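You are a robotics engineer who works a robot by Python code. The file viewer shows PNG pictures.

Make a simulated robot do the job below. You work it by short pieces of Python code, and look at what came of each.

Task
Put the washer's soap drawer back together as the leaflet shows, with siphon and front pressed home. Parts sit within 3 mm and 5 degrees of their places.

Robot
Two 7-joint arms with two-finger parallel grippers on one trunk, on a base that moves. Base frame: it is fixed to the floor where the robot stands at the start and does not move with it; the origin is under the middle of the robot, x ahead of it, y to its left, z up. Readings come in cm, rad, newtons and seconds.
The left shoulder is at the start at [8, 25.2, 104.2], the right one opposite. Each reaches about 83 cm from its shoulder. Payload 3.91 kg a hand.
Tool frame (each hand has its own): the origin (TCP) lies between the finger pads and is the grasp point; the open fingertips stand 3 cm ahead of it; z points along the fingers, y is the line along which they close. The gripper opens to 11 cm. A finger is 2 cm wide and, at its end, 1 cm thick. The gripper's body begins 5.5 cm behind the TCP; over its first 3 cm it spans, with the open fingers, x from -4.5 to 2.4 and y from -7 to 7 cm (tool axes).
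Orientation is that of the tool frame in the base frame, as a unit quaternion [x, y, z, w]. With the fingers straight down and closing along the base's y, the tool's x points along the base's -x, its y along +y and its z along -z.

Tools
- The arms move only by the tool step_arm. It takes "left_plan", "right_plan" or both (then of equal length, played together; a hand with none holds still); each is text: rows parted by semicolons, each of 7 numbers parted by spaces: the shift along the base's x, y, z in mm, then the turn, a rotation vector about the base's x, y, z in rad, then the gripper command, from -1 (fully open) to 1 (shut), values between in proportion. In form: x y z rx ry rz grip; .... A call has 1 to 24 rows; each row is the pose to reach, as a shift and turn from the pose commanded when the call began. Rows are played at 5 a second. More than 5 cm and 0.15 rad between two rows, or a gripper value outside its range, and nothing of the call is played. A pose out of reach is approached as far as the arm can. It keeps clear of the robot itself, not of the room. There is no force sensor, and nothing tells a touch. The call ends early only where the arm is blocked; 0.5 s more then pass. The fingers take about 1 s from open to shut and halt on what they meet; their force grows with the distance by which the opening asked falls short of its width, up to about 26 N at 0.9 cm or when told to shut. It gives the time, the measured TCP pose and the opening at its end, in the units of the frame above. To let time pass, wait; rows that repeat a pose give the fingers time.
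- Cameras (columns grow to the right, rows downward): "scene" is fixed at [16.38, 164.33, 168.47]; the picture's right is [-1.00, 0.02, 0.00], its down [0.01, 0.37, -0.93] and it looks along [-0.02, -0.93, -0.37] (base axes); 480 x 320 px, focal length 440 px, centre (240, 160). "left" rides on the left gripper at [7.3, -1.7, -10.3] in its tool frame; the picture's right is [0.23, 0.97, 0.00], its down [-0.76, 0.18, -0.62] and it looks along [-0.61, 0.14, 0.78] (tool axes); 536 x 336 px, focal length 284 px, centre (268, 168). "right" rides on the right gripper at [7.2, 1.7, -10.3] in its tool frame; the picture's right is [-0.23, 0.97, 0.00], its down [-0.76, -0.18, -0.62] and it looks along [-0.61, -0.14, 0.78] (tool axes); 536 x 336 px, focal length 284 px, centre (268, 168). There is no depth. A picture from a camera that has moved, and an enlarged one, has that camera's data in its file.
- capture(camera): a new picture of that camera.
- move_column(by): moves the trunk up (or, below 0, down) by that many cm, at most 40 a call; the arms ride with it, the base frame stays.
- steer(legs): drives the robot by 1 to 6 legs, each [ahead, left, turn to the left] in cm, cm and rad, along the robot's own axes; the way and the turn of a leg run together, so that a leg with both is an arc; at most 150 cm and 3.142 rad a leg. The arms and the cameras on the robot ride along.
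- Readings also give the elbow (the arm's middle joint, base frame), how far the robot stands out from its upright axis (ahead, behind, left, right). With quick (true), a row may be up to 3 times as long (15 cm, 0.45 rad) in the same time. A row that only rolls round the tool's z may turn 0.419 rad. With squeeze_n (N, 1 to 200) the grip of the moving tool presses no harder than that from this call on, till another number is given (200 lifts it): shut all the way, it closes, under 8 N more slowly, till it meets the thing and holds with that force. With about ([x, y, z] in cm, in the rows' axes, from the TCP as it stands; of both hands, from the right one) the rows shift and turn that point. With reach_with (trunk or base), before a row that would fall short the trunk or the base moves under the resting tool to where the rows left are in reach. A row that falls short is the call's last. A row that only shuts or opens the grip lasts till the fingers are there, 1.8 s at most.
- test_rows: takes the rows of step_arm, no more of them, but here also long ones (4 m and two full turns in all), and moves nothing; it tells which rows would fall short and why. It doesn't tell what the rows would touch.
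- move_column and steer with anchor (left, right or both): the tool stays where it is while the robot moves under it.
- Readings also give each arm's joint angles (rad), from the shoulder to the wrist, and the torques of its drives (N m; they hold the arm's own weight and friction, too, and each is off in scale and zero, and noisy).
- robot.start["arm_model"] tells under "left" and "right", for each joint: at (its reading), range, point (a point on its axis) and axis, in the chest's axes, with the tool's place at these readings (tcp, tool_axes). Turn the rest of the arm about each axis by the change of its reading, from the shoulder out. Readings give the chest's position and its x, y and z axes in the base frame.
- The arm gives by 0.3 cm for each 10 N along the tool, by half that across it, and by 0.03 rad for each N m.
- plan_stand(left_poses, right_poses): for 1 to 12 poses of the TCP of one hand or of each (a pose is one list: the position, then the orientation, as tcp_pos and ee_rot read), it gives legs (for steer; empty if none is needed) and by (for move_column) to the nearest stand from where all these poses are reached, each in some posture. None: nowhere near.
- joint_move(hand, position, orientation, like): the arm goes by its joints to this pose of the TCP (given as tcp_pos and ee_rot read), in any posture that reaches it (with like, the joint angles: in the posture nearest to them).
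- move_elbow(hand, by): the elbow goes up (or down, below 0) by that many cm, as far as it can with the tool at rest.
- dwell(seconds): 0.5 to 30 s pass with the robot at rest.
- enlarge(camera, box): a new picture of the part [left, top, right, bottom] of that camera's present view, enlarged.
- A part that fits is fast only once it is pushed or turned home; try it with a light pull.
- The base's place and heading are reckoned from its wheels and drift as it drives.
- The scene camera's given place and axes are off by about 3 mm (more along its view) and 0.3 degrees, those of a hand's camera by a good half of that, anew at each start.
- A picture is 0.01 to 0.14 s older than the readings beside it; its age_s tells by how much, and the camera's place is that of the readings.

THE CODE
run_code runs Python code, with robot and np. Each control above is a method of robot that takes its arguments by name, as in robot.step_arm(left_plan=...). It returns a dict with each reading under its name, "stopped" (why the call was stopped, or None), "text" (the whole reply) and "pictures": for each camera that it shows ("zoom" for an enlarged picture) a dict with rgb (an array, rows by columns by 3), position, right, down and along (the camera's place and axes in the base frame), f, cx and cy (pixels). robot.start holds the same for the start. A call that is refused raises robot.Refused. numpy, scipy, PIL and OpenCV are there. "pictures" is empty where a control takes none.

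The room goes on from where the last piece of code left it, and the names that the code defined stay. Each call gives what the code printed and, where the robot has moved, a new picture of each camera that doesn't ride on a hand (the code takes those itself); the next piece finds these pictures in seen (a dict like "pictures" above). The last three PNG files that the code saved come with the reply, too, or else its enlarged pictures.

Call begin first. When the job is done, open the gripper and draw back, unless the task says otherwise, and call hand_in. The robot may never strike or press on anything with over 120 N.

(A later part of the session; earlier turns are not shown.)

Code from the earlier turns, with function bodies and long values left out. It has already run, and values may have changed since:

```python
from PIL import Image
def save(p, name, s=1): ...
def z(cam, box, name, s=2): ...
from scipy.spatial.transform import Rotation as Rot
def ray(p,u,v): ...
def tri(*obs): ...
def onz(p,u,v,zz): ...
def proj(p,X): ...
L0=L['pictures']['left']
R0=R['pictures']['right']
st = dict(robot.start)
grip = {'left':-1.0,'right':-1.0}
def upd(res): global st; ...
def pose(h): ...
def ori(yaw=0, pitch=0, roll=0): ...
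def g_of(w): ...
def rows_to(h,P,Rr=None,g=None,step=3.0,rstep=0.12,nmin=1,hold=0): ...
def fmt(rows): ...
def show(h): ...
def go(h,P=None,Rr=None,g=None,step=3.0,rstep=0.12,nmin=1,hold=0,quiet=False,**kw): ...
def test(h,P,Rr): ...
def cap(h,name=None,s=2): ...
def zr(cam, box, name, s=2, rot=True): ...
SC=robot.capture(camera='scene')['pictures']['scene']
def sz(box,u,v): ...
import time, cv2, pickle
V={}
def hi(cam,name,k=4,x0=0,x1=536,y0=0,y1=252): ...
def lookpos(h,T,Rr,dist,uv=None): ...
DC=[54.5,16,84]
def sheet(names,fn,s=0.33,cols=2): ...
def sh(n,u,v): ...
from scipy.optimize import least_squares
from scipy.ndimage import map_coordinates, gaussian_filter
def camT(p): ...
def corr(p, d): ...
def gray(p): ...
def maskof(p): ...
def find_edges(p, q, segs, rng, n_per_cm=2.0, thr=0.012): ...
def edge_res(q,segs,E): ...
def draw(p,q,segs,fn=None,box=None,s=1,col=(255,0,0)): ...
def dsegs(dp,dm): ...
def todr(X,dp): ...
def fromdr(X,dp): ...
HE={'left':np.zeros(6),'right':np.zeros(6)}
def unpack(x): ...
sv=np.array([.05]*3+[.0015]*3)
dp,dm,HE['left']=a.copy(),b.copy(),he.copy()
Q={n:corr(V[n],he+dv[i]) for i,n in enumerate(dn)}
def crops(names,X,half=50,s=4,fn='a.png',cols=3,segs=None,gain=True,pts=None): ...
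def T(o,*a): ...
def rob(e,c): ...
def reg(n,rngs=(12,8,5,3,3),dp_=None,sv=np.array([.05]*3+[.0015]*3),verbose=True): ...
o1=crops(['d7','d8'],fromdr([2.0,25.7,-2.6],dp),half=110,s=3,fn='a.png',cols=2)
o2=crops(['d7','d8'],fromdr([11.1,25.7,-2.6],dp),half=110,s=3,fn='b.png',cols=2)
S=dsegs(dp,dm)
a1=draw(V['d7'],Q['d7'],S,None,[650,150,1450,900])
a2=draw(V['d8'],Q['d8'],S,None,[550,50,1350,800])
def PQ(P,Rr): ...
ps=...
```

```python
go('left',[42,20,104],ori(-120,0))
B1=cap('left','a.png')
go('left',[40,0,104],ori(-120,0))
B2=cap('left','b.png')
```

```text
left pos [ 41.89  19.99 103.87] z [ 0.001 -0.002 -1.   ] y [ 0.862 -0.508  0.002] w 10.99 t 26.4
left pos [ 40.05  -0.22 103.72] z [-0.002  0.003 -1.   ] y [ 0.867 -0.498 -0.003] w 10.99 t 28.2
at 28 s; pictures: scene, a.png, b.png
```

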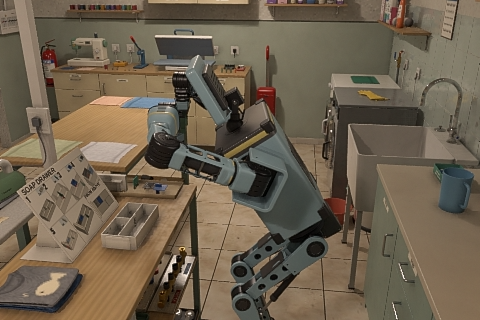

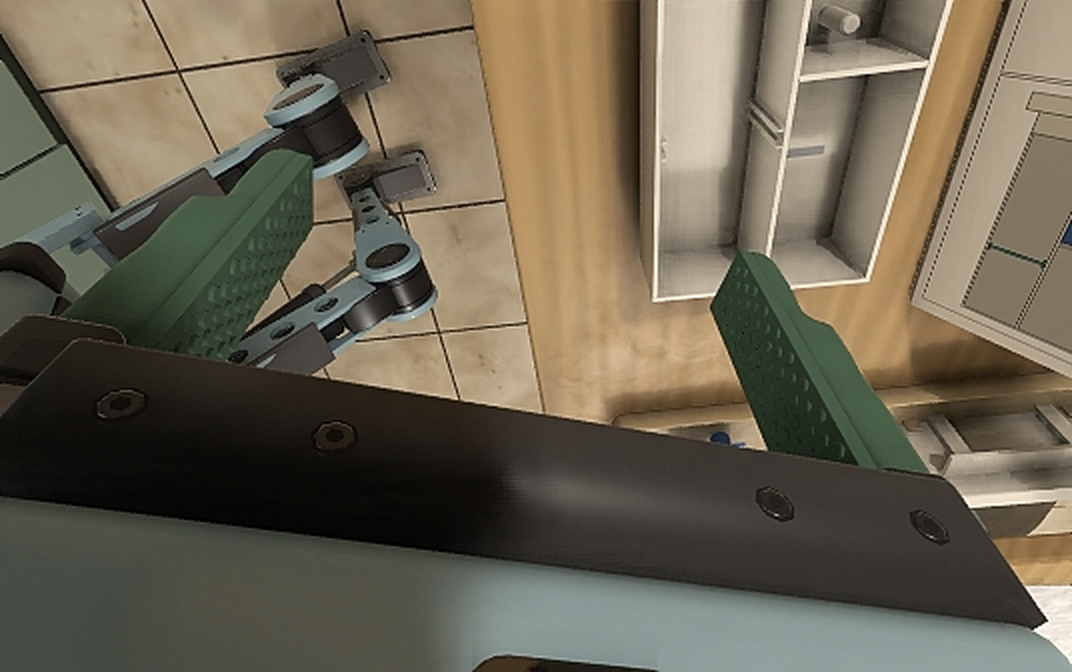

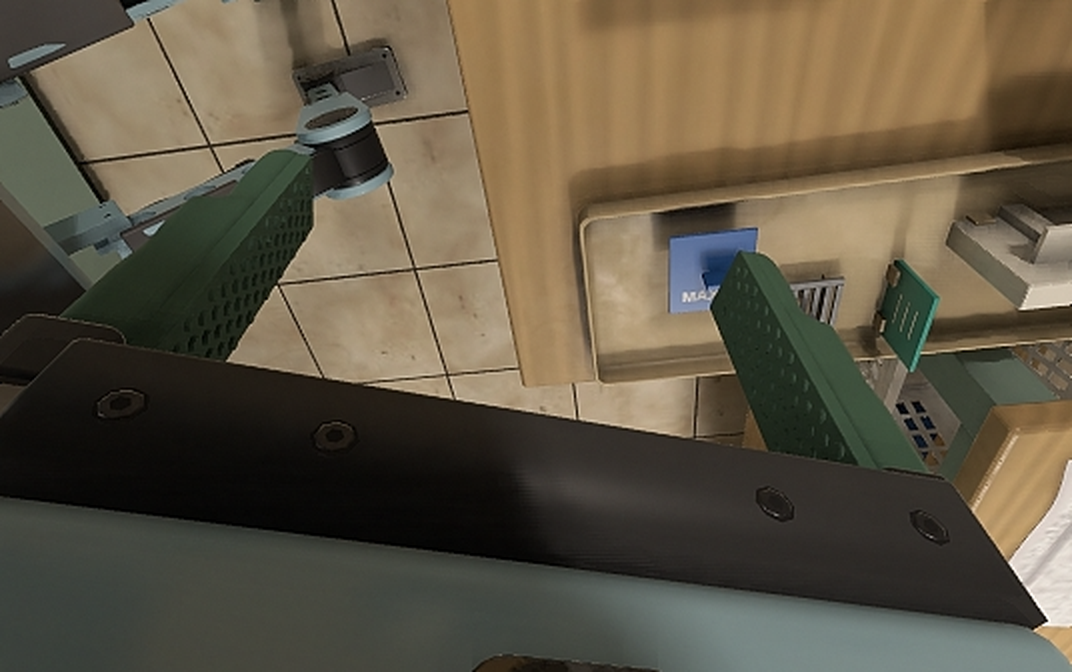

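```python
print('knee',tri((B1,390/2,256/2),(B2,333/2,118/2)),tri((B1,436/2,295/2),(B2,392/2,172/2)))
print('toe',tri((B1,438/2,189/2),(B2,409/2,97/2)))
print('table corner',tri((B2,525/2,386/2),(SC,196,186)))
print('leg foot',onz(R0,495/2,145/2,0), 'leg',onz(SC,195,300,30))
print('shelf edge',onz(R0,470/2,198/2,18),onz(R0,0,225/2,18))
Image.fromarray(SC['rgb'][160:,100:340]).resize((960,640),Image.LANCZOS).save('a.png')
```

```text
knee (array([11.11 , -7.434, 41.773]), [0.07, 0.07]) (array([ 14.797, -16.058,  41.41 ]), [0.25, 0.25])
toe (array([  7.704, -17.375,  -5.213]), [0.1, 0.1])
table corner (array([ 32.971, -21.973,  81.658]), [0.51, 0.51])
leg foot [ 70.174 -39.964   0.   ] leg [34.482 -4.659 30.   ]
shelf edge [ 73.077 -44.813  18.   ] [  57.09  -139.108   18.   ]
at 28 s; pictures: a.png
```

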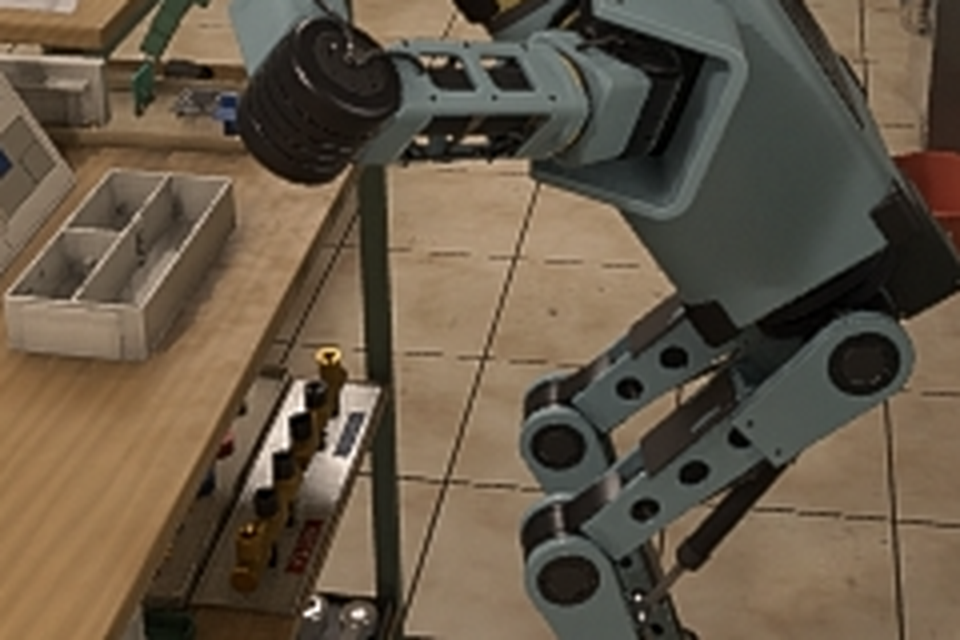

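```python
go('left',[45,20,104],ori(-20,0))
res=upd(robot.steer(legs=[[4,-13,0],[0,0,-0.175]])); print(res['text'])
for P,y in [([70,-14,90],0),([70,-14,102],0),([60,-22,87],80),([56.5,30,90],-190),([50,14,87],-10),([48,-14,86],0),([57.5,17.3,87],-100)]:
    test('left',P,ori(y))
```

```text
left pos [ 44.95  20.13 104.54] z [ 0.001  0.004 -1.   ] y [0.335 0.942 0.004] w 10.99 t 31.6
time_s: 34.1
left_tcp_pos: [51.66, -0.28, 104.56]
left_ee_rot: [0.256, 0.967, 0.003, 0.001]
left_grip_width: 10.99
left_joint angles: [2.717, 0.782, -1.716, 1.922, 2.037, -1.684, 0.789]
left_joint torques: [16.43, -1.46, 8.42, -2.29, 0.26, 0.04, 0.22]
left_elbow: [41.28, 28.29, 118.77]
right_tcp_pos: [35.71, -41.76, 111.07]
right_ee_rot: [0.086, 0.996, 0.0, 0.0]
right_grip_width: 10.98
right_joint angles: [2.587, 0.897, -1.239, 2.068, -0.955, 1.991, -1.785]
right_joint torques: [11.12, -2.02, 5.55, -3.08, 0.09, 0.09, 0.0]
right_elbow: [23.06, -66.08, 116.0]
trunk travel left (down, up): [-31.4, 20.0]
robot x, y, heading: [3.98, -12.57, -0.168]
stands out: [49.9, 31.3, 53.4, 56.6]
chest position: [9.94, -13.76, 106.35]
chest axes: [[0.828, -0.1428, -0.5423], [0.1698, 0.9855, -0.0002], [0.5345, -0.0919, 0.8402]]
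every row is in reach
every row is in reach
every row is in reach
every row is in reach
every row is in reach
every row is in reach
every row is in reach
at 34 s; pictures: scene
```

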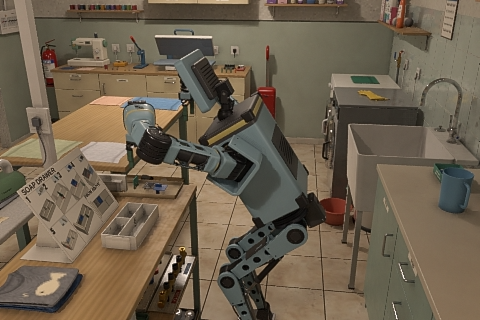

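```python
def view(name,Tg,yaw,pit,dist,roll=0,uv=None,h='left'):
    Rr=ori(yaw,pit,roll); P=lookpos(h,Tg,Rr,dist,uv)
    res=go(h,P,Rr)
    upd(robot.dwell(seconds=0.5))
    p=hi(h,name); Q[name]=corr(p,HE[h]); return p
view('e1',DC,-10,0,32)
view('e2',DC,-100,0,32)
TC=[53,-18,83]
view('t1',TC,-100,0,27)
view('t2',TC,-160,0,27)
view('t3',TC,-10,0,27)
view('t4',TC,60,0,27)
sheet(['e1','e2','t1','t2','t3','t4'],'a.png')
```

```text
left pos [ 49.6   16.36 103.09] z [ 0.004  0.002 -1.   ] y [0.169 0.986 0.002] w 10.99 t 35.8
left pos [ 55.13  20.78 103.38] z [-0.003  0.003 -1.   ] y [ 0.983 -0.183 -0.003] w 10.99 t 39.5
left pos [ 53.64 -15.39  97.79] z [-0.007  0.005 -1.   ] y [ 0.986 -0.168 -0.007] w 10.99 t 43.1
left pos [ 55.53 -16.63  97.47] z [-0.004 -0.001 -1.   ] y [ 0.337 -0.941 -0.001] w 10.99 t 45.8
left pos [ 50.21 -17.55  97.66] z [ 0.004  0.002 -1.   ] y [0.169 0.986 0.002] w 10.99 t 51.2
left pos [ 51.42 -20.52  97.51] z [-0.002 -0.001 -1.   ] y [-0.865  0.502  0.001] w 10.99 t 54.3
at 55 s; pictures: scene, a.png
```

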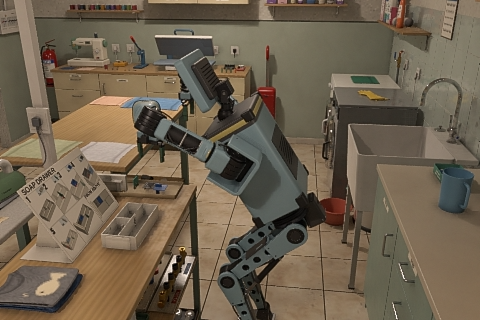

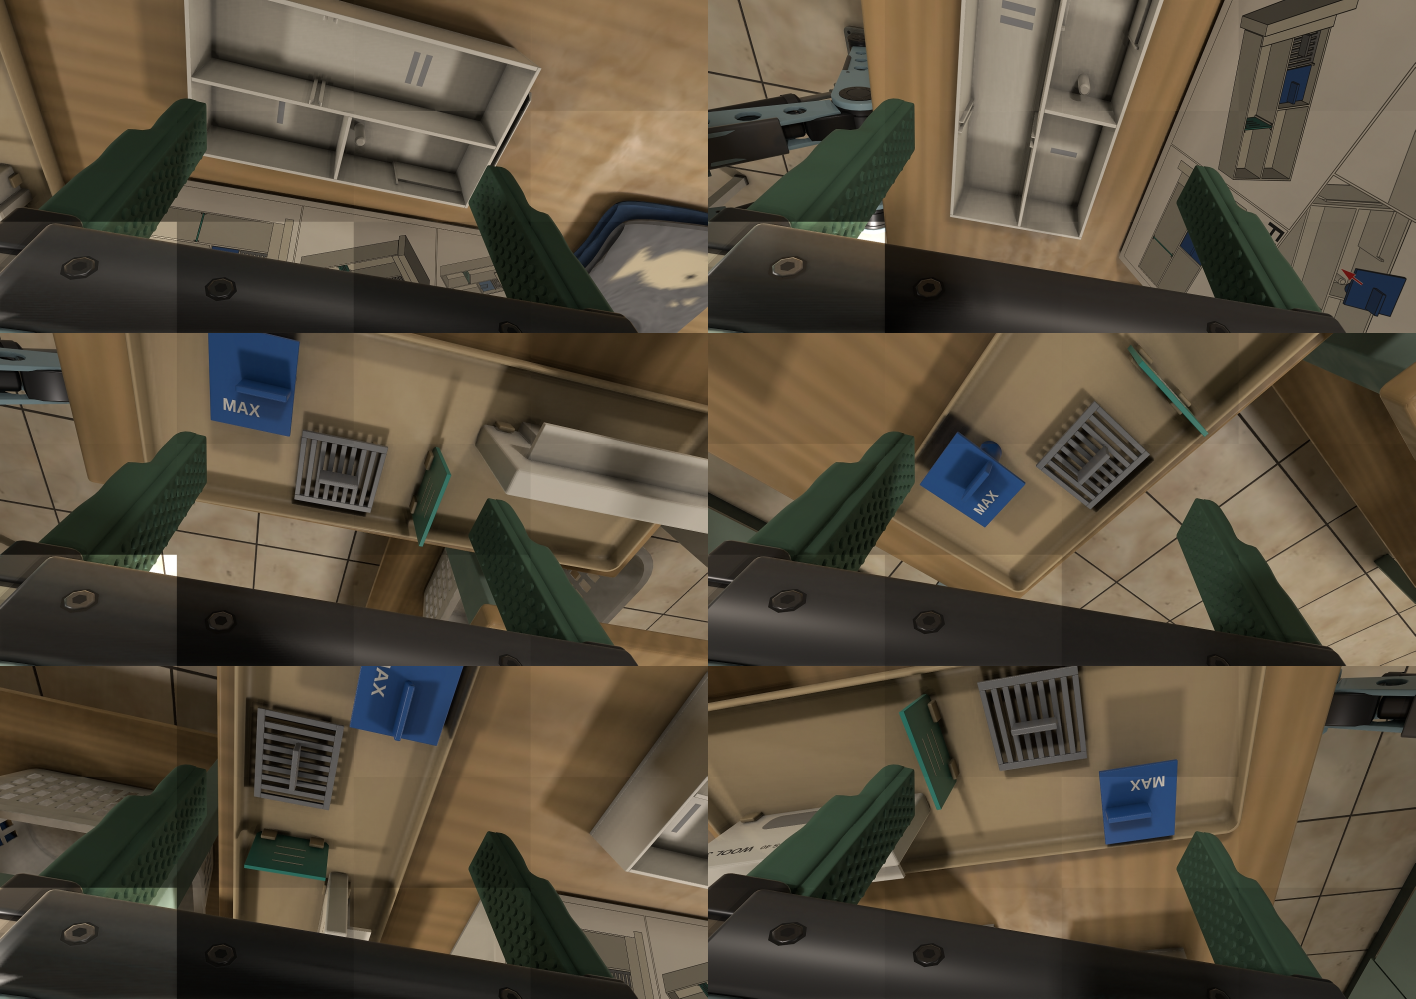

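```python
def fitdp(names,dp0,rngs=(16,12,8,5,3,3),verbose=True):
    x=np.r_[dp0,np.zeros(6*len(names))]
    for rng in rngs:
        S=dsegs(x[:4],dm); dv=x[4:].reshape(-1,6)
        Es=[find_edges(V[n],corr(V[n],HE[V[n]['cam']]+dv[i]),S,rng) for i,n in enumerate(names)]
        def f(x):
            S=dsegs(x[:4],dm); dv=x[4:].reshape(-1,6)
            return np.concatenate([rob(edge_res(corr(V[n],HE[V[n]['cam']]+dv[i]),S,Es[i]),max(1,rng/4)) for i,n in enumerate(names)]+[(dv/sv).ravel(),[(x[2]-85.253)/0.1]])
        x=least_squares(f,x,x_scale='jac',max_nfev=30).x
    S=dsegs(x[:4],dm); dv=x[4:].reshape(-1,6)
    for i,n in enumerate(names):
        Q[n]=corr(V[n],HE[V[n]['cam']]+dv[i])
        if verbose: print(n,len(Es[i]),np.median(np.abs(edge_res(Q[n],S,Es[i]))).round(2),dv[i,:3],np.degrees(dv[i,3:]))
    print('drawer',x[:3],np.degrees(x[3]))
    return x[:4]
tl=['e1','e2','t1','t2','t3','t4']
def sh(n,u,v):
    i=tl.index(n); return (Q[n],(u-707.5*(i%2))/0.33,(v-333*(i//2))/0.33)
FN=onz(*sh('e1',541,69),85.25); FF=onz(*sh('e1',466,207),85.25); BN=onz(*sh('e2',950,217),85.25)
print(FN,FF,BN, fromdr([0,25.23,0],dp))
dp_old=dp.copy()
dp=fitdp(['e1','e2'],np.r_[BN,np.arctan2(*(FN-BN)[1::-1])-np.pi/2])
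dA=tri(sh('t1',451,475),sh('t2',1129,351),sh('t3',326,879),sh('t4',940,809)); dB=tri(sh('t1',424,546),sh('t2',1205,435),sh('t3',244,868),sh('t4',901,712))
print(dA,dB)
tn=['t1','t2','t3','t4']
o1=crops(tn,(dA[0]+dB[0])/2-[0,0,2.5],half=200,s=1.5,fn='a.png',cols=2)
```

```text
[49.601 30.274 85.25 ] [62.231 27.879 85.25 ] [45.349  5.63  85.25 ] [49.761 30.03  85.253]
e1 336 0.07 [ 0.002  0.038 -0.01 ] [-0.047 -0.     0.03 ]
e2 299 0.1 [-0.023 -0.004  0.008] [-0.02  -0.029 -0.037]
drawer [45.229  5.548 85.161] -10.073394640258652
(array([ 60.463, -18.727,  84.828]), [0.31, 0.66, 0.3, 0.21]) (array([ 59.526, -24.994,  85.166]), [0.15, 0.16, 0.21, 0.18])
at 55 s; pictures: a.png
```

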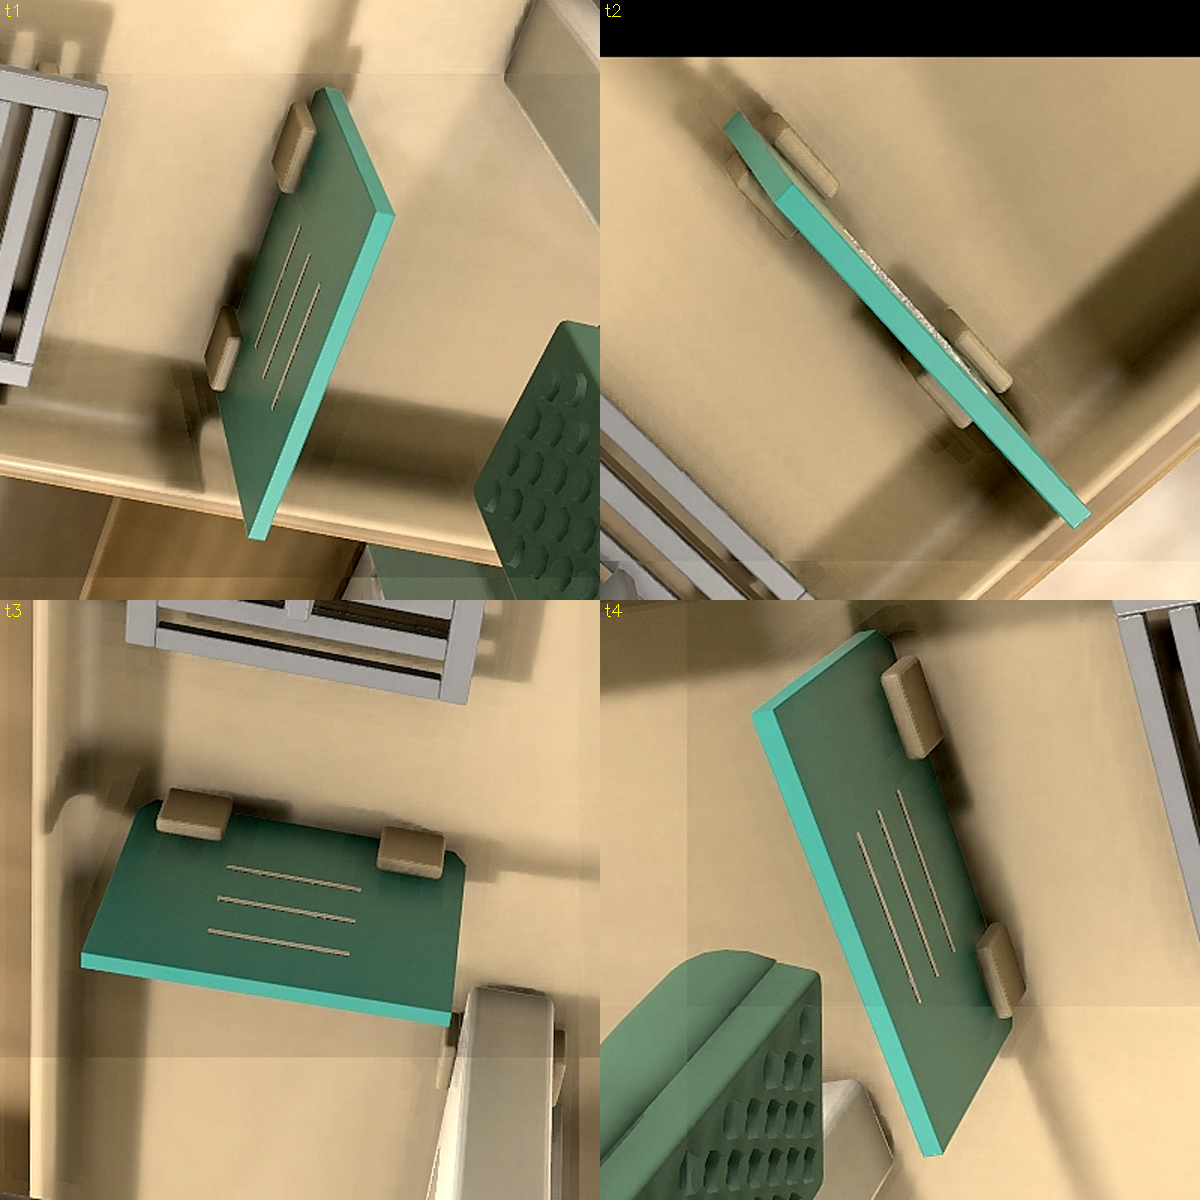

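```python
def TW(o,*a):
    X,e=tri(*[o(*t) for t in a]); print(X,e); return X
c1=TW(o1,('t1',376,211),('t2',777,201),('t3',450,1013),('t4',943,1153))
c2=TW(o1,('t1',395,215),('t2',792,186),('t3',449,1027),('t4',922,1157))
c3=TW(o1,('t1',248,538),('t2',1075,529),('t3',82,953),('t4',773,709))
c4=TW(o1,('t1',265,541),('t2',1090,514),('t3',81,967),('t4',752,713))
print(np.linalg.norm(c1-c3),np.linalg.norm(c1-c2),np.linalg.norm(c3-c4),(c1+c2+c3+c4)/4,np.degrees(np.arctan2(*(c1+c2-c3-c4)[1::-1])))
print('chamfer start'); TW(o1,('t1',324,88),('t2',724,128),('t3',465,868),('t4',1012,1030)); 
print('bottom'); TW(o1,('t3',457,852),('t1',315,92))
o2=crops(tn,[47.6,-14.5,83.5],half=200,s=1.5,fn='a.png',cols=2)
o3=crops(tn,[53,-21,82],half=200,s=1.5,fn='b.png',cols=2)
```

```text
[ 60.217 -18.937  85.088] [0.06, 0.06, 0.16, 0.09]
[ 60.483 -18.966  85.147] [0.06, 0.06, 0.14, 0.08]
[ 59.308 -25.013  85.129] [0.03, 0.08, 0.14, 0.09]
[ 59.583 -25.046  85.14 ] [0.02, 0.1, 0.15, 0.09]
6.143801866008362 0.27350448843149006 0.2771203562058428 [ 59.898 -21.991  85.126] 81.5387575559105
chamfer start
[ 60.199 -18.916  80.551] [0.07, 0.07, 0.17, 0.09]
bottom
[ 60.123 -19.111  80.294] [0.08, 0.08]
at 55 s; pictures: a.png, b.png
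```

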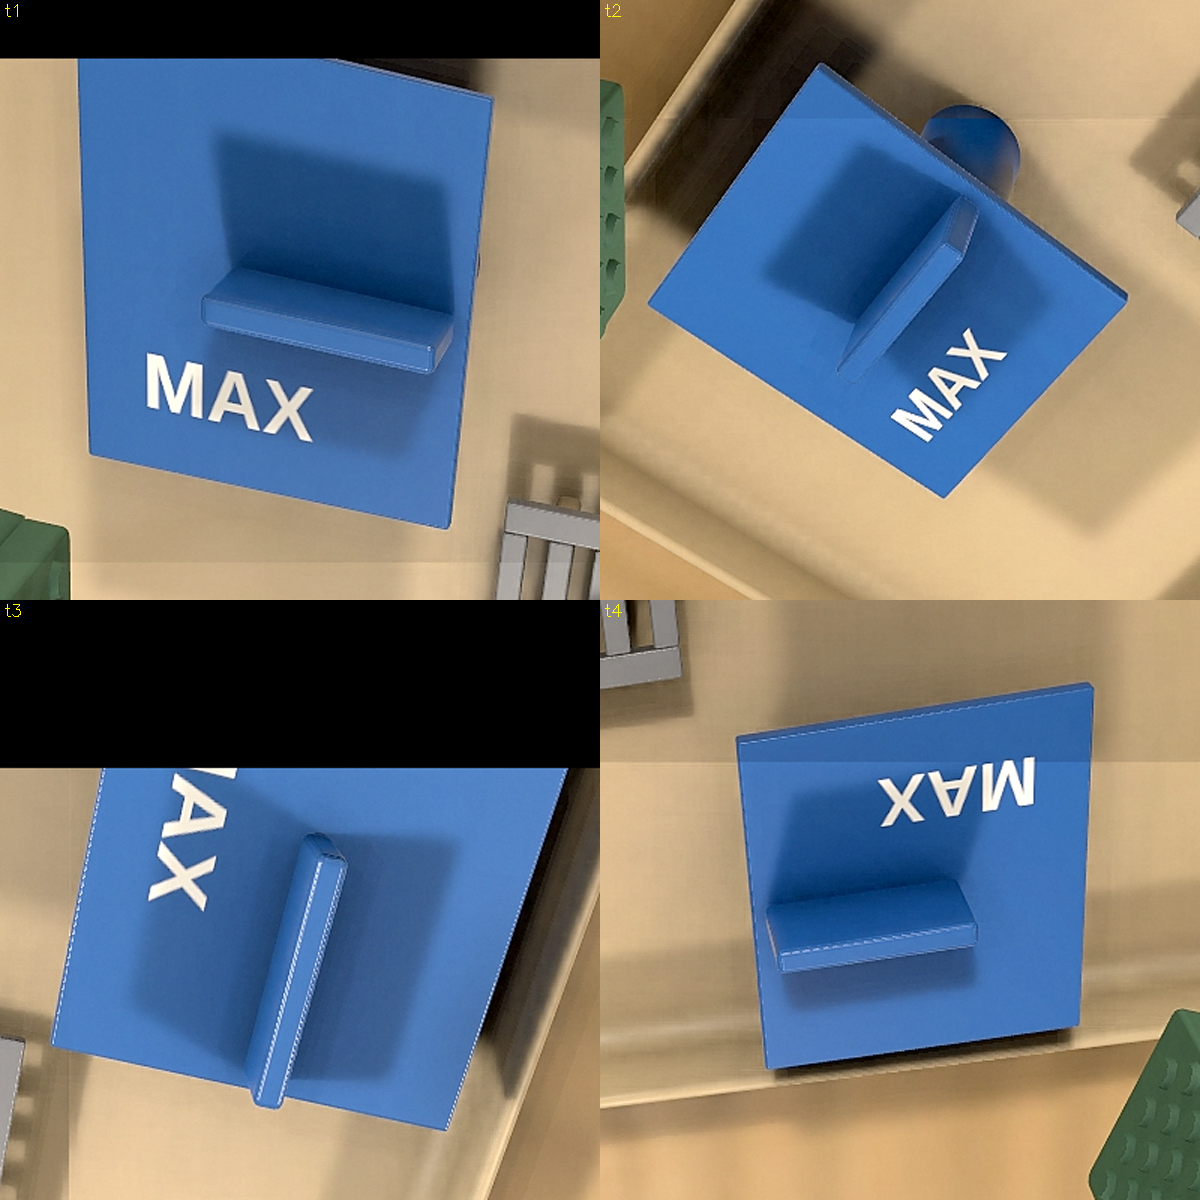

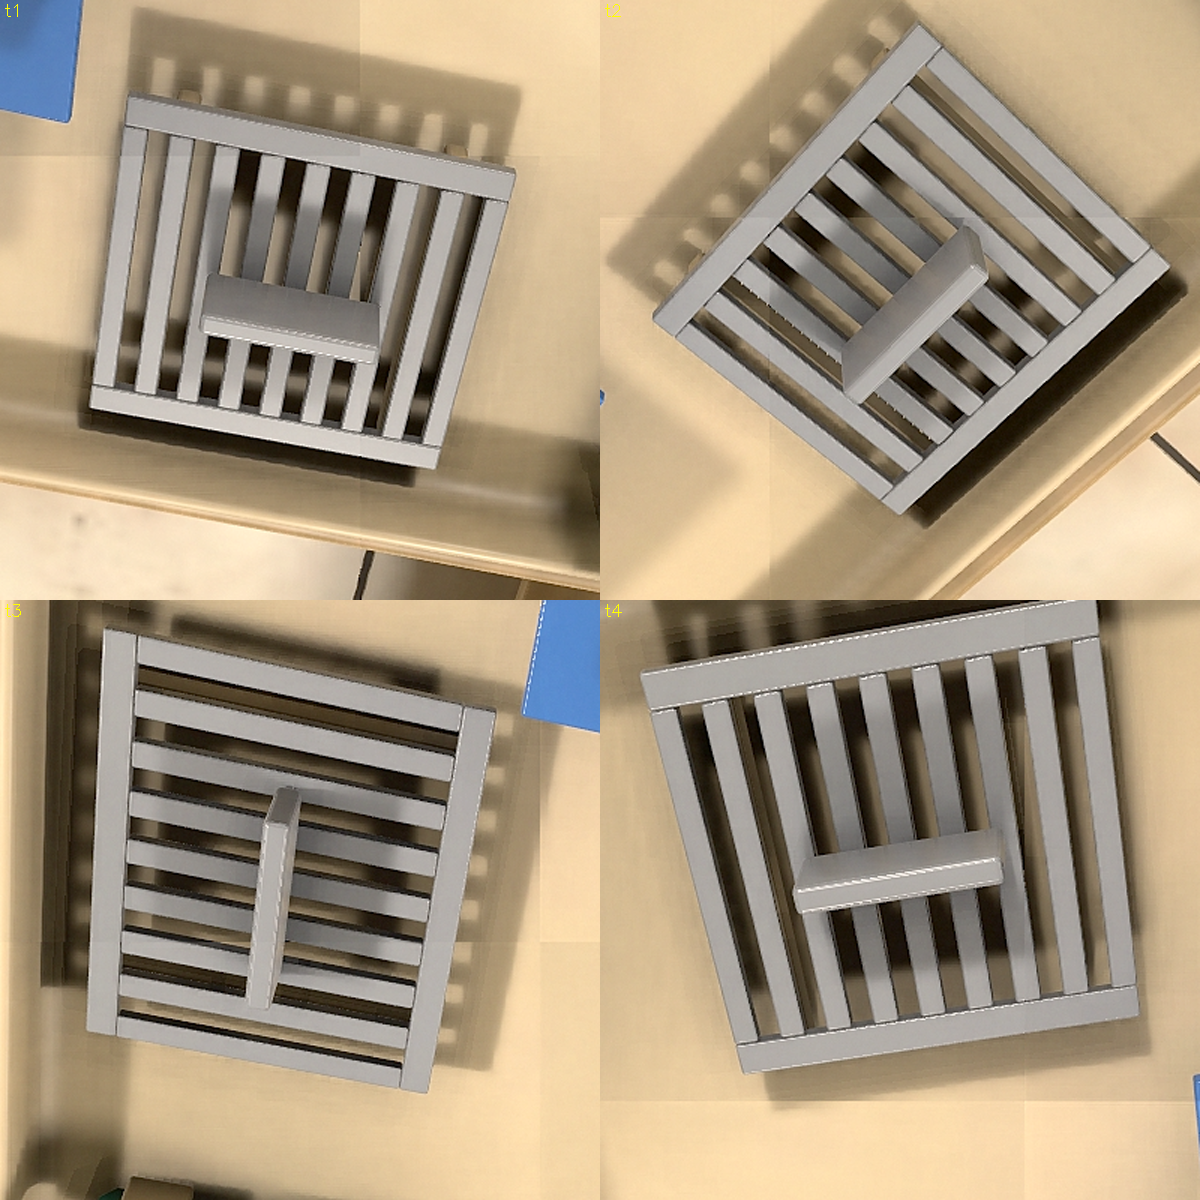

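```python
def bundle(pts,names,sig=0.5,svv=np.array([.07]*3+[.002]*3)):
    # pts: dict name -> list of (viewname,u,v) in mosaic px
    keys=list(pts); base={n:corr(V[n],HE[V[n]['cam']]) for n in names}
    X0=np.array([tri(*[(base[n],u,v) for n,u,v in pts[k]])[0] for k in keys])
    def f(x):
        X=x[:X0.size].reshape(-1,3); dv=x[X0.size:].reshape(-1,6); q={n:corr(base[n],dv[i]) for i,n in enumerate(names)}
        r=[(proj(q[n],X[j])-[u,v])/sig for j,k in enumerate(keys) for n,u,v in pts[k]]
        return np.r_[np.concatenate(r),(dv/svv).ravel()]
    s=least_squares(f,np.r_[X0.ravel(),np.zeros(6*len(names))],loss='soft_l1',f_scale=2,x_scale='jac')
    X=s.x[:X0.size].reshape(-1,3); dv=s.x[X0.size:].reshape(-1,6)
    for i,n in enumerate(names): Q[n]=corr(base[n],dv[i]); print(n,dv[i,:3],np.degrees(dv[i,3:]))
    out={}
    for j,k in enumerate(keys):
        out[k]=X[j]; print(k,X[j],[round(float(np.linalg.norm(proj(Q[n],X[j])-[u,v])),1) for n,u,v in pts[k]])
    return out
def mk(o,*a): return [(t[0],*o(*t)[1:]) for t in a]
pts=dict(
c1=mk(o1,('t1',376,211),('t2',777,201),('t3',450,1013),('t4',943,1153)),
c2=mk(o1,('t1',395,215),('t2',792,186),('t3',449,1027),('t4',922,1157)),
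c3=mk(o1,('t1',248,538),('t2',1075,529),('t3',82,953),('t4',773,709)),
c4=mk(o1,('t1',265,541),('t2',1090,514),('t3',81,967),('t4',752,713)),
cb=mk(o1,('t3',457,852),('t1',315,92)),
sA=mk(o2,('t1',491,99),('t2',820,68),('t3',446,1130),('t4',766,1068)),
sB=mk(o2,('t1',447,528),('t2',1125,301),('t3',53,1044),('t4',738,743)),
sC=mk(o2,('t1',90,454),('t2',944,498),('t4',1092,689)),
sD=mk(o2,('t2',649,302),('t4',1079,1025)),
st1=mk(o2,('t1',430,360),('t2',953,253),('t3',268,1105),('t4',782,962)),
st2=mk(o2,('t1',204,310),('t2',846,374),('t3',332,858),('t4',976,933)),
gA=mk(o3,('t1',515,174),('t2',918,28),('t3',428,1093),('t4',745,1073)),
gB=mk(o3,('t1',433,468),('t2',1168,267),('t3',87,1030),('t4',641,674)),
gC=mk(o3,('t1',90,407),('t2',902,514),('t3',105,630)),
gD=mk(o3,('t1',128,97),('t2',653,319),('t3',495,712),('t4',1138,1015)),
gt1=mk(o3,('t1',375,355),('t2',980,272),('t3',259,1006),('t4',799,900)),
gt2=mk(o3,('t1',202,324),('t2',852,396),('t3',276,824),('t4',1001,870)))
PT=bundle(pts,tn)
nrm=np.linalg.norm
def hd(v): return np.degrees(np.arctan2(v[1],v[0]))
print('div',nrm(PT['c1']-PT['c3']),hd(PT['c1']+PT['c2']-PT['c3']-PT['c4']))
for k in 'sg':
    A_,B_,C_,D_=[PT[k+c] for c in 'ABCD']; cen=(A_+B_+C_+D_)/4; yaw=hd(A_+B_-C_-D_)
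    print(k,cen,yaw,hd(A_+D_-B_-C_),nrm(A_-B_),nrm(C_-D_),nrm(A_-D_),nrm(B_-C_),[Rot.from_euler('z',-yaw,degrees=True).apply(PT[k+t]-cen) for t in('t1','t2')])
```

```text
t1 [ 0.029 -0.005  0.081] [ 0.048 -0.006  0.075]
t2 [ 0.011  0.056 -0.05 ] [ 0.029  0.073 -0.069]
t3 [ 0.065 -0.132  0.044] [ 0.103 -0.004  0.004]
t4 [-0.024  0.059 -0.069] [0.009 0.029 0.013]
c1 [ 60.222 -18.932  85.002] [0.9, 0.9, 0.6, 1.0]
c2 [ 60.478 -18.961  85.071] [0.6, 0.6, 0.1, 1.4]
c3 [ 59.317 -25.028  85.03 ] [0.4, 0.8, 0.2, 0.5]
c4 [ 59.59  -25.061  85.04 ] [0.7, 0.6, 0.5, 0.4]
cb [ 60.135 -19.127  80.056] [0.7, 0.6]
sA [ 50.309 -11.943  83.328] [0.6, 0.6, 0.2, 0.3]
sB [ 49.466 -17.598  83.345] [0.3, 0.8, 0.2, 0.5]
sC [ 44.316 -16.851  83.25 ] [0.1, 0.4, 0.2]
sD [ 45.123 -11.164  83.191] [0.5, 0.5]
st1 [ 49.604 -14.743  84.982] [0.7, 1.0, 0.5, 0.6]
st2 [ 46.701 -14.312  84.833] [0.7, 1.6, 0.5, 0.5]
gA [ 56.451 -18.938  81.085] [0.7, 0.8, 0.6, 0.8]
gB [ 55.614 -24.708  81.075] [0.9, 0.6, 0.7, 0.6]
gC [ 49.277 -23.784  81.071] [0.5, 1.2, 0.4]
gD [ 50.106 -18.017  81.064] [0.5, 0.4, 0.6, 0.7]
gt1 [ 54.305 -21.576  82.64 ] [0.2, 0.5, 1.0, 0.3]
gt2 [ 51.416 -21.151  82.664] [0.5, 0.8, 0.8, 0.6]
div 6.163306317088094 81.63347534656408
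s [ 47.303 -14.389  83.278] -8.398017391382066 81.72539169095754 5.717688555264593 5.743930578735694 5.24627170603146 5.204605440882268 [array([ 2.328, -0.014,  1.704]), array([-0.607, -0.012,  1.555])]
g [ 52.862 -21.362  81.074] -8.274832731703112 81.77855188687572 5.830753592998881 5.826041257419962 6.411945250616352 6.404314878021489 [array([ 1.459, -0.004,  1.566]), array([-1.461, -0.   ,  1.59 ])]
at 55 s; pictures: none, as the robot has not moved
```

```python
# mean camera mount in the tool frame from all the views so far
ms=[];mr=[]
for n,p in V.items():
    if p['cam']=='left':
        P,Rr=p['tcp']; o,Rm=camT(p); ms.append(Rr.inv().apply(o-P)); mr.append(Rr.inv().as_matrix()@Rm)
ms=np.array(ms); print(ms.mean(0),ms.std(0),len(ms))
MR=Rot.from_matrix(np.array(mr)).mean(); print(MR.as_matrix().T, np.degrees((MR.inv()*Rot.from_matrix(np.array(mr))).as_rotvec().std(0)))
MT=ms.mean(0)+MR.apply(HE['left'][:3]); MR=MR*Rot.from_rotvec(HE['left'][3:])
def toolcam(p):
    q=dict(p); q['position']=MT.copy(); q['right'],q['down'],q['along']=MR.as_matrix().T; return q
def toolof(q):
    o,Rm=camT(q); Rr=Rot.from_matrix(Rm)*MR.inv(); return o-Rr.apply(MT),Rr
def nudge(h,d=(0,0,0),rv=(0,0,0),g=None,n=1,hold=0,quiet=False,**kw):
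    if g is None: g=grip[h]
    d=np.array(d,float); rv=np.array(rv,float)
    n=max(n,int(np.ceil(nrm(d)/3)),int(np.ceil(nrm(rv)/0.12)))
    rows=[list(d*10*i/n)+list(rv*i/n)+[g] for i in range(1,n+1)]; rows+=[rows[-1]]*hold
    res=upd(robot.step_arm(**{h+'_plan':fmt(rows)},**kw)); grip[h]=g
    if res['stopped']: print('STOPPED',res['stopped'])
    if not quiet: show(h)
    return res
go('left',[59.5,-22,97],ori(81.6))
nudge('left',g=g_of(2.0),hold=3)
p=hi('left','f1',x0=134,x1=402,y0=0,y1=252)
w=st['left_grip_width']/2
S=[(np.array([x,s*w,z0]),np.array([x,s*w,z1])) for x in(-1,1) for s in(-1,1) for z0,z1 in[(-4,3)]]+[(np.array([-1,s*w,3]),np.array([1,s*w,3])) for s in(-1,1)]+[(np.array([-1,s*w,0]),np.array([1,s*w,0])) for s in(-1,1)]
draw(p,toolcam(p),S,'a.png')
```

```text
[  7.245  -1.684 -10.405] [0.065 0.08  0.055] 14
[[ 0.227  0.974  0.   ]
 [-0.762  0.177 -0.623]
 [-0.607  0.141  0.782]] [0.086 0.093 0.062]
left pos [ 59.61 -22.05  97.06] z [-0.002 -0.001 -1.   ] y [-0.989  0.15   0.001] w 10.99 t 56.0
left pos [ 59.75 -22.04  97.08] z [-0.002 -0.001 -1.   ] y [-0.989  0.15   0.001] w 1.96 t 57.5
at 58 s; pictures: scene, a.png
```

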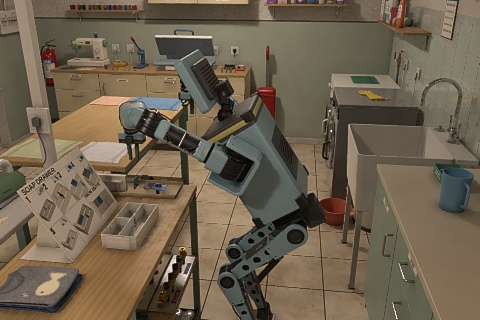

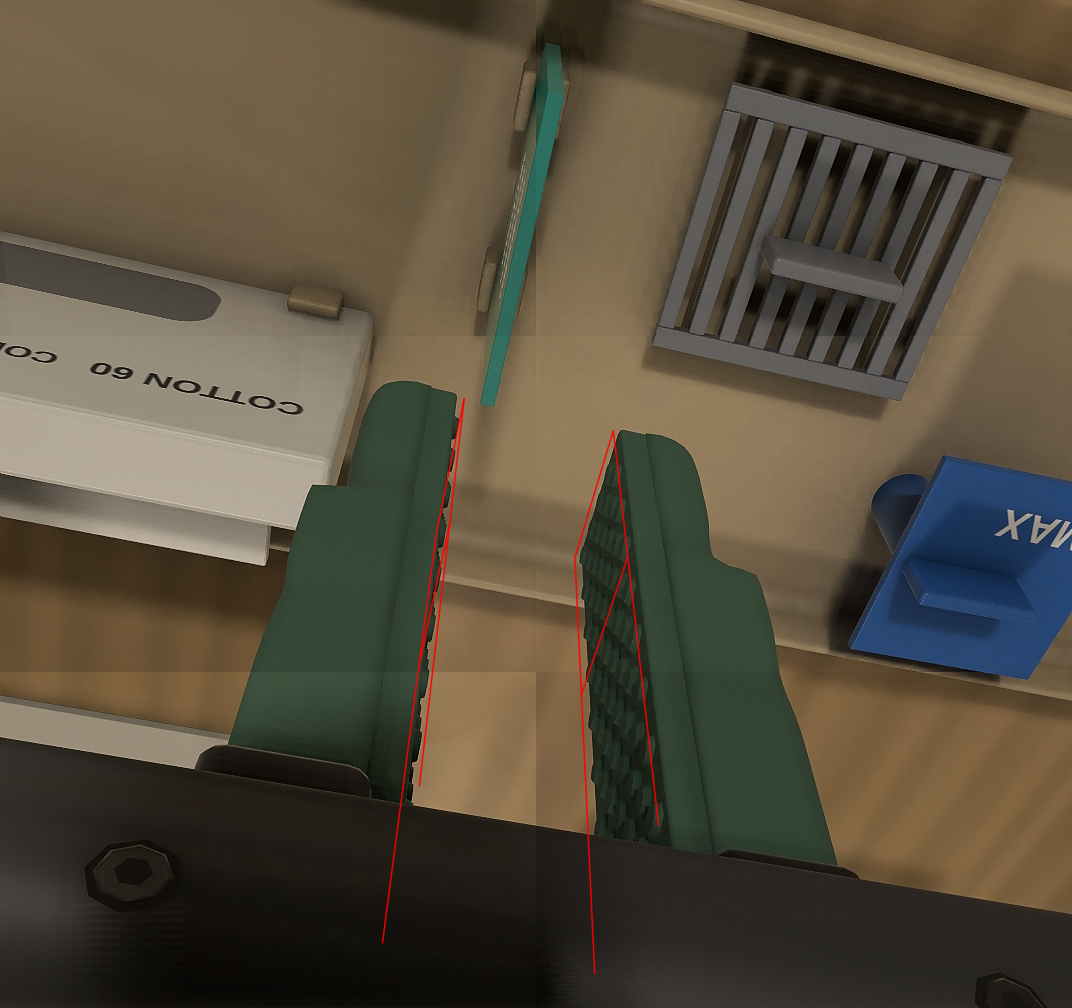

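```python
class Po:
    def __init__(s,p,r): s.p=np.array(p,float); s.r=r
    def __call__(s,X): return s.r.apply(np.array(X,float))+s.p
    def __mul__(s,o): return Po(s(o.p),s.r*o.r)
    def inv(s): ri=s.r.inv(); return Po(-ri.apply(s.p),ri)
    def d(s,x): return s*Po(x[:3],Rot.from_rotvec(x[3:]))
    def __repr__(s): return 'p=%s rpy=%s'%(s.p,s.r.as_euler('xyz',degrees=True).round(2))
def Rz(a): return Rot.from_euler('z',a,degrees=True)
def box_edges(b,sel=None):
    lo,hi_=np.array(b[0],float),np.array(b[1],float); E=[]
    for ax in range(3):
        o=[i for i in range(3) if i!=ax]
        for s0 in(0,1):
            for s1 in (0,1):
                A=lo.copy();B=lo.copy();B[ax]=hi_[ax]
                for i,s in zip(o,(s0,s1)):
                    if s: A[i]=B[i]=hi_[i]
                if sel is None or sel(A,B): E.append((A,B))
    return E
def hidden(o,X,occ,eps=0.015):
    h=np.zeros(len(X),bool)
    for T_,boxes in occ:
        Ti=T_.inv(); oo=Ti(o); d=Ti(X)-oo; d=np.where(np.abs(d)<1e-9,1e-9,d)
        for lo,hi_ in boxes:
            t1=(np.array(lo)+eps-oo)/d; t2=(np.array(hi_)-eps-oo)/d
            tn_=np.minimum(t1,t2).max(1); tf=np.maximum(t1,t2).min(1)
            h|=(tn_<tf)&(tn_<1)&(tf>0)
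    return h
def fingers(w):
    B=[((-4.5,-8,-12),(2.55,8,-5.2))]
    for s in(-1,1):
        for (y1,z0,z1) in((1.25,0.2,3.15),(1.9,-5.5,0.9)):
            ys=sorted([s*(w/2-0.06),s*(w/2+y1)]); B.append(((-1.15,ys[0],z0),(1.15,ys[1],z1)))
    return B
def DBOX():
    W,Lg,t,xc,tc,yc,tx=dm
    return [((0,0,-5.3),(t,Lg,0)),((W-t,0,-5.3),(W,Lg,0)),((0,0,-5.3),(W,t,0)),((0,Lg-t,-5.3),(W,Lg,0)),((xc-tc/2,0,-5.3),(xc+tc/2,Lg,0)),((xc,yc-tx/2,-5.3),(W,yc+tx/2,0))]
def DP(): return Po(dp[:3],Rot.from_euler('z',dp[3]))
def col(p):
    if 'c' not in p: p['c']=gaussian_filter(np.log(p['rgb'].astype(np.float32)+10),(0.9,0.9,0))
    return p['c']
def samp(p,q,T_,edges,occ,rng,npc=5,thr=0.04):
    out=[]; c=col(p); H,W=c.shape[:2]; ss=np.arange(-rng-1,rng+1.01,0.5)
    for k,e in enumerate(edges):
        A,B=T_(e[0]),T_(e[1]); n=max(3,int(nrm(B-A)*npc)); ts=(np.arange(n)+0.5)/n; X=A+ts[:,None]*(B-A)
        a,b=proj(q,np.array([A,B]))
        if nrm(b-a)<6: continue
        tg=(b-a)/nrm(b-a); nr=np.array([-tg[1],tg[0]]); uv=proj(q,X); hid=hidden(np.array(q['position']),X,occ)
        pol=None
        if len(e)>2 and e[2] is not None:
            if (proj(q,(A+B)/2+0.05*T_.r.apply(e[2]))-proj(q,(A+B)/2))@nr<0: nr=-nr
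            pol=e[3] if len(e)>3 else np.ones(3)/3**.5
        for t,cc,h in zip(ts,uv,hid):
            if h or not(3<cc[0]<W-4 and 3<cc[1]<H-4): continue
            ww=np.array([-2,0,2])[:,None]
            pr=np.stack([map_coordinates(c[...,j],[cc[1]-.5+ss*nr[1]+ww*tg[1],cc[0]-.5+ss*nr[0]+ww*tg[0]],order=1,mode='nearest').mean(0) for j in range(3)],1)
            dg=pr[2:]-pr[:-2]; dg=nrm(dg,axis=1) if pol is None else dg@np.array(pol)
            i=int(np.argmax(dg*np.exp(-0.5*(ss[1:-1]/rng)**2)))
            if dg[i]<thr or i==0 or i==len(dg)-1: continue
            den=dg[i-1]-2*dg[i]+dg[i+1]; s=ss[1+i]+(np.clip(0.25*(dg[i-1]-dg[i+1])/den,-.5,.5) if den<0 else 0)
            out.append((k,t,*(cc+s*nr)))
    return np.array(out).reshape(-1,4)
def tsegs(T_,edges):
    A=T_([e[0] for e in edges]);B=T_([e[1] for e in edges]); return list(zip(A,B))
def fitpart(obs,T0,model,sig,rngs=(12,8,5,3,3),verbose=True,thr=0.04):
    # obs: list of (p,q,occluders); sig: prior in the part's axes
    x=np.zeros(6); sig=np.array(sig,float)
    for rng in rngs:
        T_=T0.d(x); Es=[samp(p,q,T_,model['edges'],occ+[(T_,model['boxes'])],rng,thr=thr) for p,q,occ in obs]
        def f(x):
            S=tsegs(T0.d(x),model['edges']); return np.concatenate([rob(edge_res(q,S,E),max(1,rng/4)) for (p,q,occ),E in zip(obs,Es)]+[x/sig])
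        s=least_squares(f,x,x_scale='jac'); x=s.x
    T_=T0.d(x); S=tsegs(T_,model['edges'])
    if verbose:
        sd=np.sqrt(np.diag(np.linalg.inv(s.jac.T@s.jac)))
        print('fit',[(len(E),round(float(np.median(np.abs(edge_res(q,S,E)))),2)) for (p,q,occ),E in zip(obs,Es)],'dx',x[:3],np.degrees(x[3:]).round(2),'sd',sd[:3],np.degrees(sd[3:]).round(2))
    return T_
def overlay(p,q,items,occ,fn=None,box=None,s=1.0,gam=0.7):
    im=p['rgb']
    if box is None: box=[0,0,im.shape[1],im.shape[0]]
    im=cv2.resize(np.ascontiguousarray(im[box[1]:box[3],box[0]:box[2]]),None,fx=s,fy=s,interpolation=cv2.INTER_CUBIC if s>1 else cv2.INTER_AREA)
    im=(255*(im/255.)**gam).astype(np.uint8)
    for T_,model,c in items:
        for e in model['edges']:
            A,B=T_(e[0]),T_(e[1]); n=max(3,int(nrm(B-A)*6)); X=A+np.linspace(0,1,n)[:,None]*(B-A)
            X=X[~hidden(np.array(q['position']),X,occ+[(T_,model['boxes'])])]
            if len(X):
                for u in (proj(q,X)-box[:2])*s-0.5: cv2.circle(im,(int(u[0]*16),int(u[1]*16)),18,c,-1,cv2.LINE_AA,4)
    if fn: Image.fromarray(im).save(fn)
    return im
I_=Po([0,0,0],Rot.identity())
# divider: origin at the middle of the top face, x along its width
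db=((-3.08,-0.14,-4.65),(3.08,0.14,0))
DIV=dict(boxes=[db],edges=box_edges(db,lambda A,B:not(A[2]<-1 and B[2]<-1)))
Tdiv=Po((PT['c1']+PT['c2']+PT['c3']+PT['c4'])/4,Rz(81.63))
def snap(name,h='left',x0=134,x1=402,y0=0,y1=252,k=4):
    p=hi(h,name,k=k,x0=x0,x1=x1,y0=y0,y1=y1); p['w']=st[h+'_grip_width']; Q[name]=corr(p,HE[h]); return p
def TOOL(n): return Po(*toolof(Q[n]))
def OB(n,extra=[]): return (V[n],Q[n],[(TOOL(n),fingers(V[n]['w']))]+extra)
go('left',Tdiv.p+[0,0,4.5],ori(81.63),step=2)
p=snap('g1')
T1=fitpart([OB('g1')],Tdiv,DIV,[.1,.1,.1,.02,.005,.005])
print(T1, TOOL('g1'), '\n in tool', TOOL('g1').inv()*T1)
overlay(p,Q['g1'],[(T1,DIV,(255,0,0))],OB('g1')[2],'a.png',[200,0,900,700],1.4)
```

```text
left pos [ 59.7  -21.98  89.6 ] z [-0.002 -0.001 -1.   ] y [-0.989  0.15   0.001] w 1.96 t 58.9
fit [(134, 0.89)] dx [0.141 0.104 0.217] [-0.1   0.   -0.08] sd [0.026 0.008 0.068] [0.17 0.27 0.09]
p=[ 59.819 -21.841  85.252] rpy=[-0.1   0.   81.55] p=[ 59.71  -21.838  89.563] rpy=[179.89  -0.2  -98.42] 
 in tool p=[-0.028 -0.117  4.311] rpy=[ 179.79    0.19 -179.97]
at 59 s; pictures: scene, a.png
```

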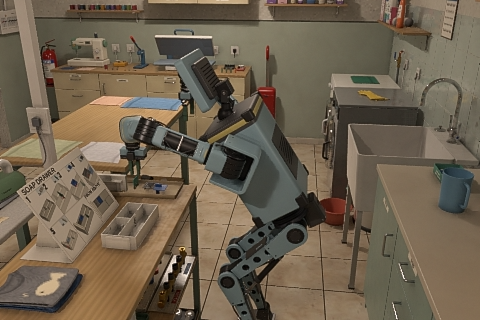

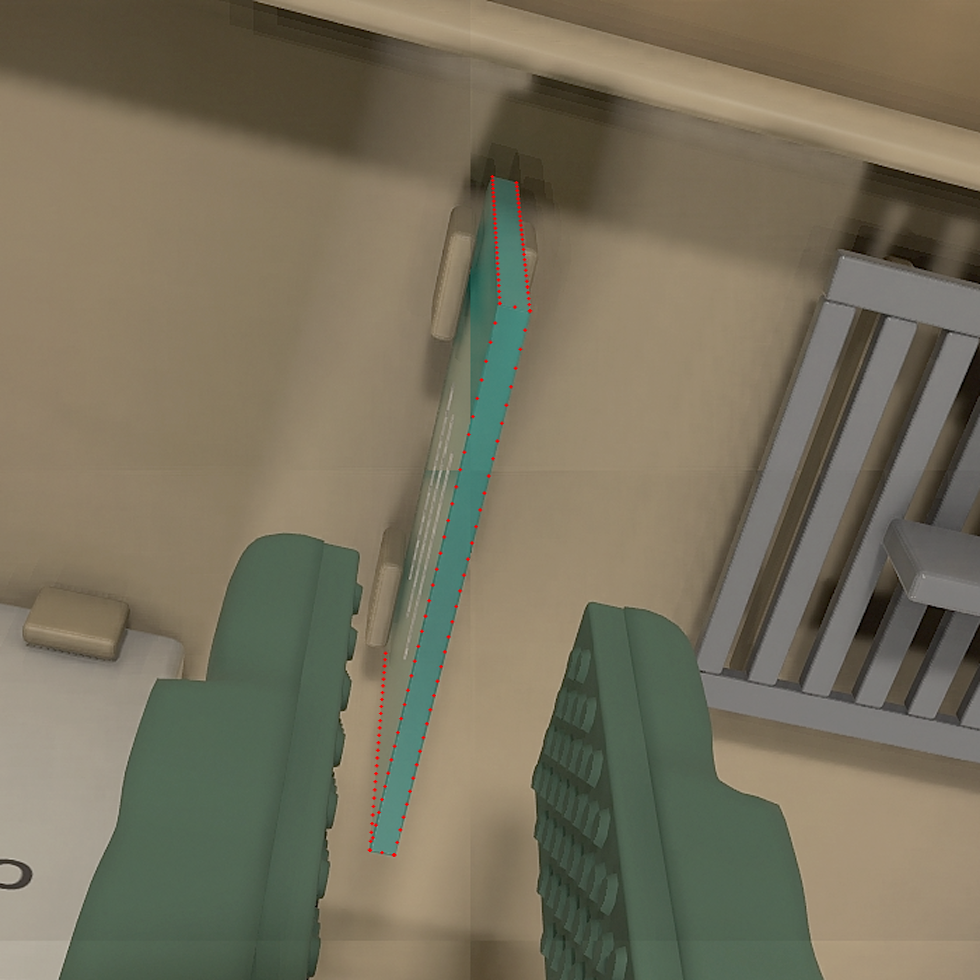

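```python
def servo(Tnow,Twant,n=1,rot=True,**kw):
    d=Twant.p-Tnow.p; rv=(Twant.r*Tnow.r.inv()).as_rotvec() if rot else np.zeros(3)
    print('servo d',d,'rot',np.degrees(rv).round(2))
    return nudge('left',d,rv,n=n,**kw)
FL=Rot.from_quat([0,1,0,0])
want=T1*Po([0,0,0.7],FL)
servo(TOOL('g1'),want,n=4,rot=False)
p=snap('g2')
T2=fitpart([OB('g2')],T1,DIV,[.1,.1,.1,.02,.005,.005])
print(T2, TOOL('g2'), '\n in tool', TOOL('g2').inv()*T2)
overlay(p,Q['g2'],[(T2,DIV,(255,0,0))],OB('g2')[2],'a.png',[200,100,900,900],1.2)
```

```text
servo d [ 0.108 -0.003 -3.611] rot [0. 0. 0.]
left pos [ 59.92 -21.91  86.  ] z [-0.002 -0.001 -1.   ] y [-0.989  0.15   0.001] w 1.96 t 60.1
fit [(128, 0.48)] dx [-0.2   -0.001  0.035] [ 0.01 -0.    0.14] sd [0.032 0.011 0.071] [0.18 0.28 0.09]
p=[ 59.791 -22.039  85.287] rpy=[-0.09 -0.   81.68] p=[ 59.97  -22.065  85.904] rpy=[179.81  -0.13 -98.43] 
 in tool p=[-0.001  0.178  0.617] rpy=[179.73   0.13 179.89]
at 60 s; pictures: scene, a.png
```

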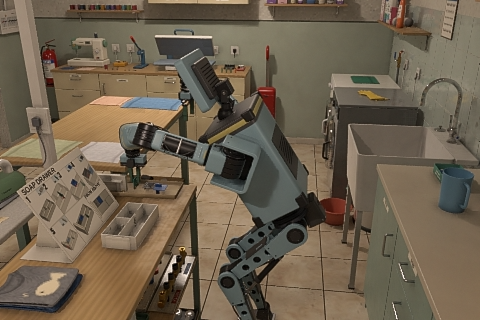

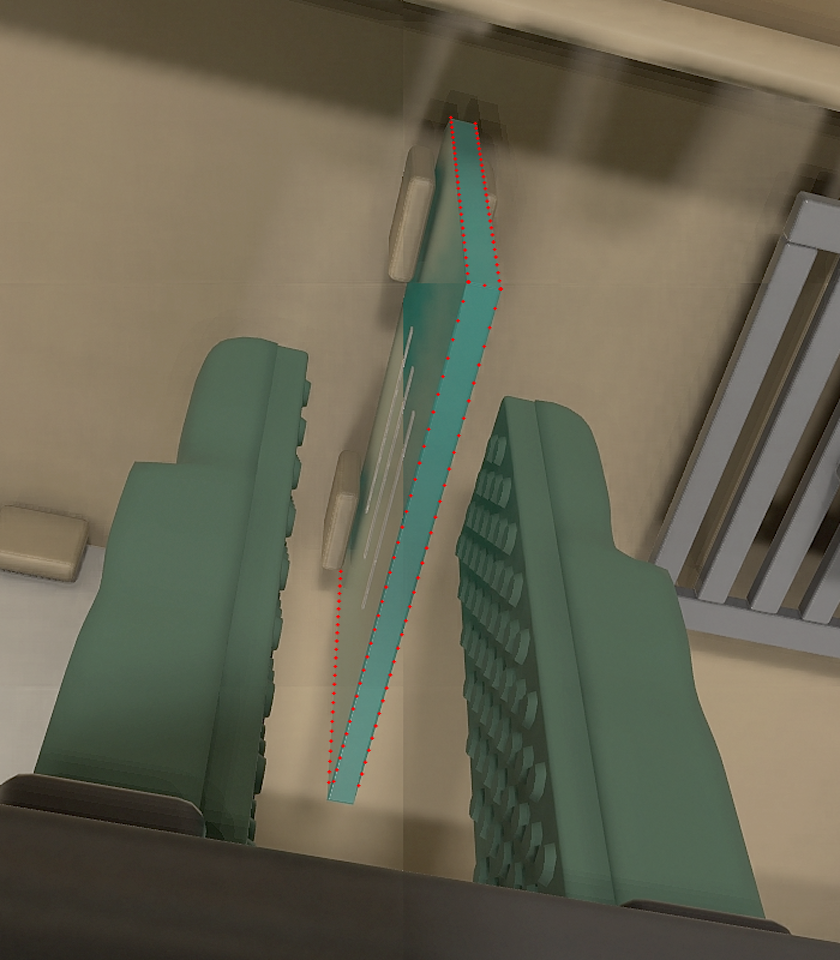

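```python
nudge('left',TOOL('g2').r.apply([0,0.17,0]),n=2)
p=snap('g3')
T3=fitpart([OB('g3')],T2,DIV,[.1,.1,.1,.02,.005,.005])
print(T3, TOOL('g3'), '\n in tool', TOOL('g3').inv()*T3)
```

```text
left pos [ 59.65 -21.99  85.93] z [ 0.  0. -1.] y [-0.989  0.15   0.   ] w 1.96 t 60.7
fit [(127, 0.5)] dx [-0.041 -0.075  0.11 ] [-0.15  0.05 -0.02] sd [0.032 0.01  0.076] [0.16 0.28 0.08]
p=[ 59.86  -22.091  85.397] rpy=[-0.24  0.05 81.66] p=[ 59.775 -22.106  86.011] rpy=[179.98  -0.11 -98.47] 
 in tool p=[-0.029 -0.082  0.614] rpy=[179.74   0.07 179.87]
at 61 s; pictures: scene, 285_zoom.png, 286_zoom.png, 287_zoom.png
```

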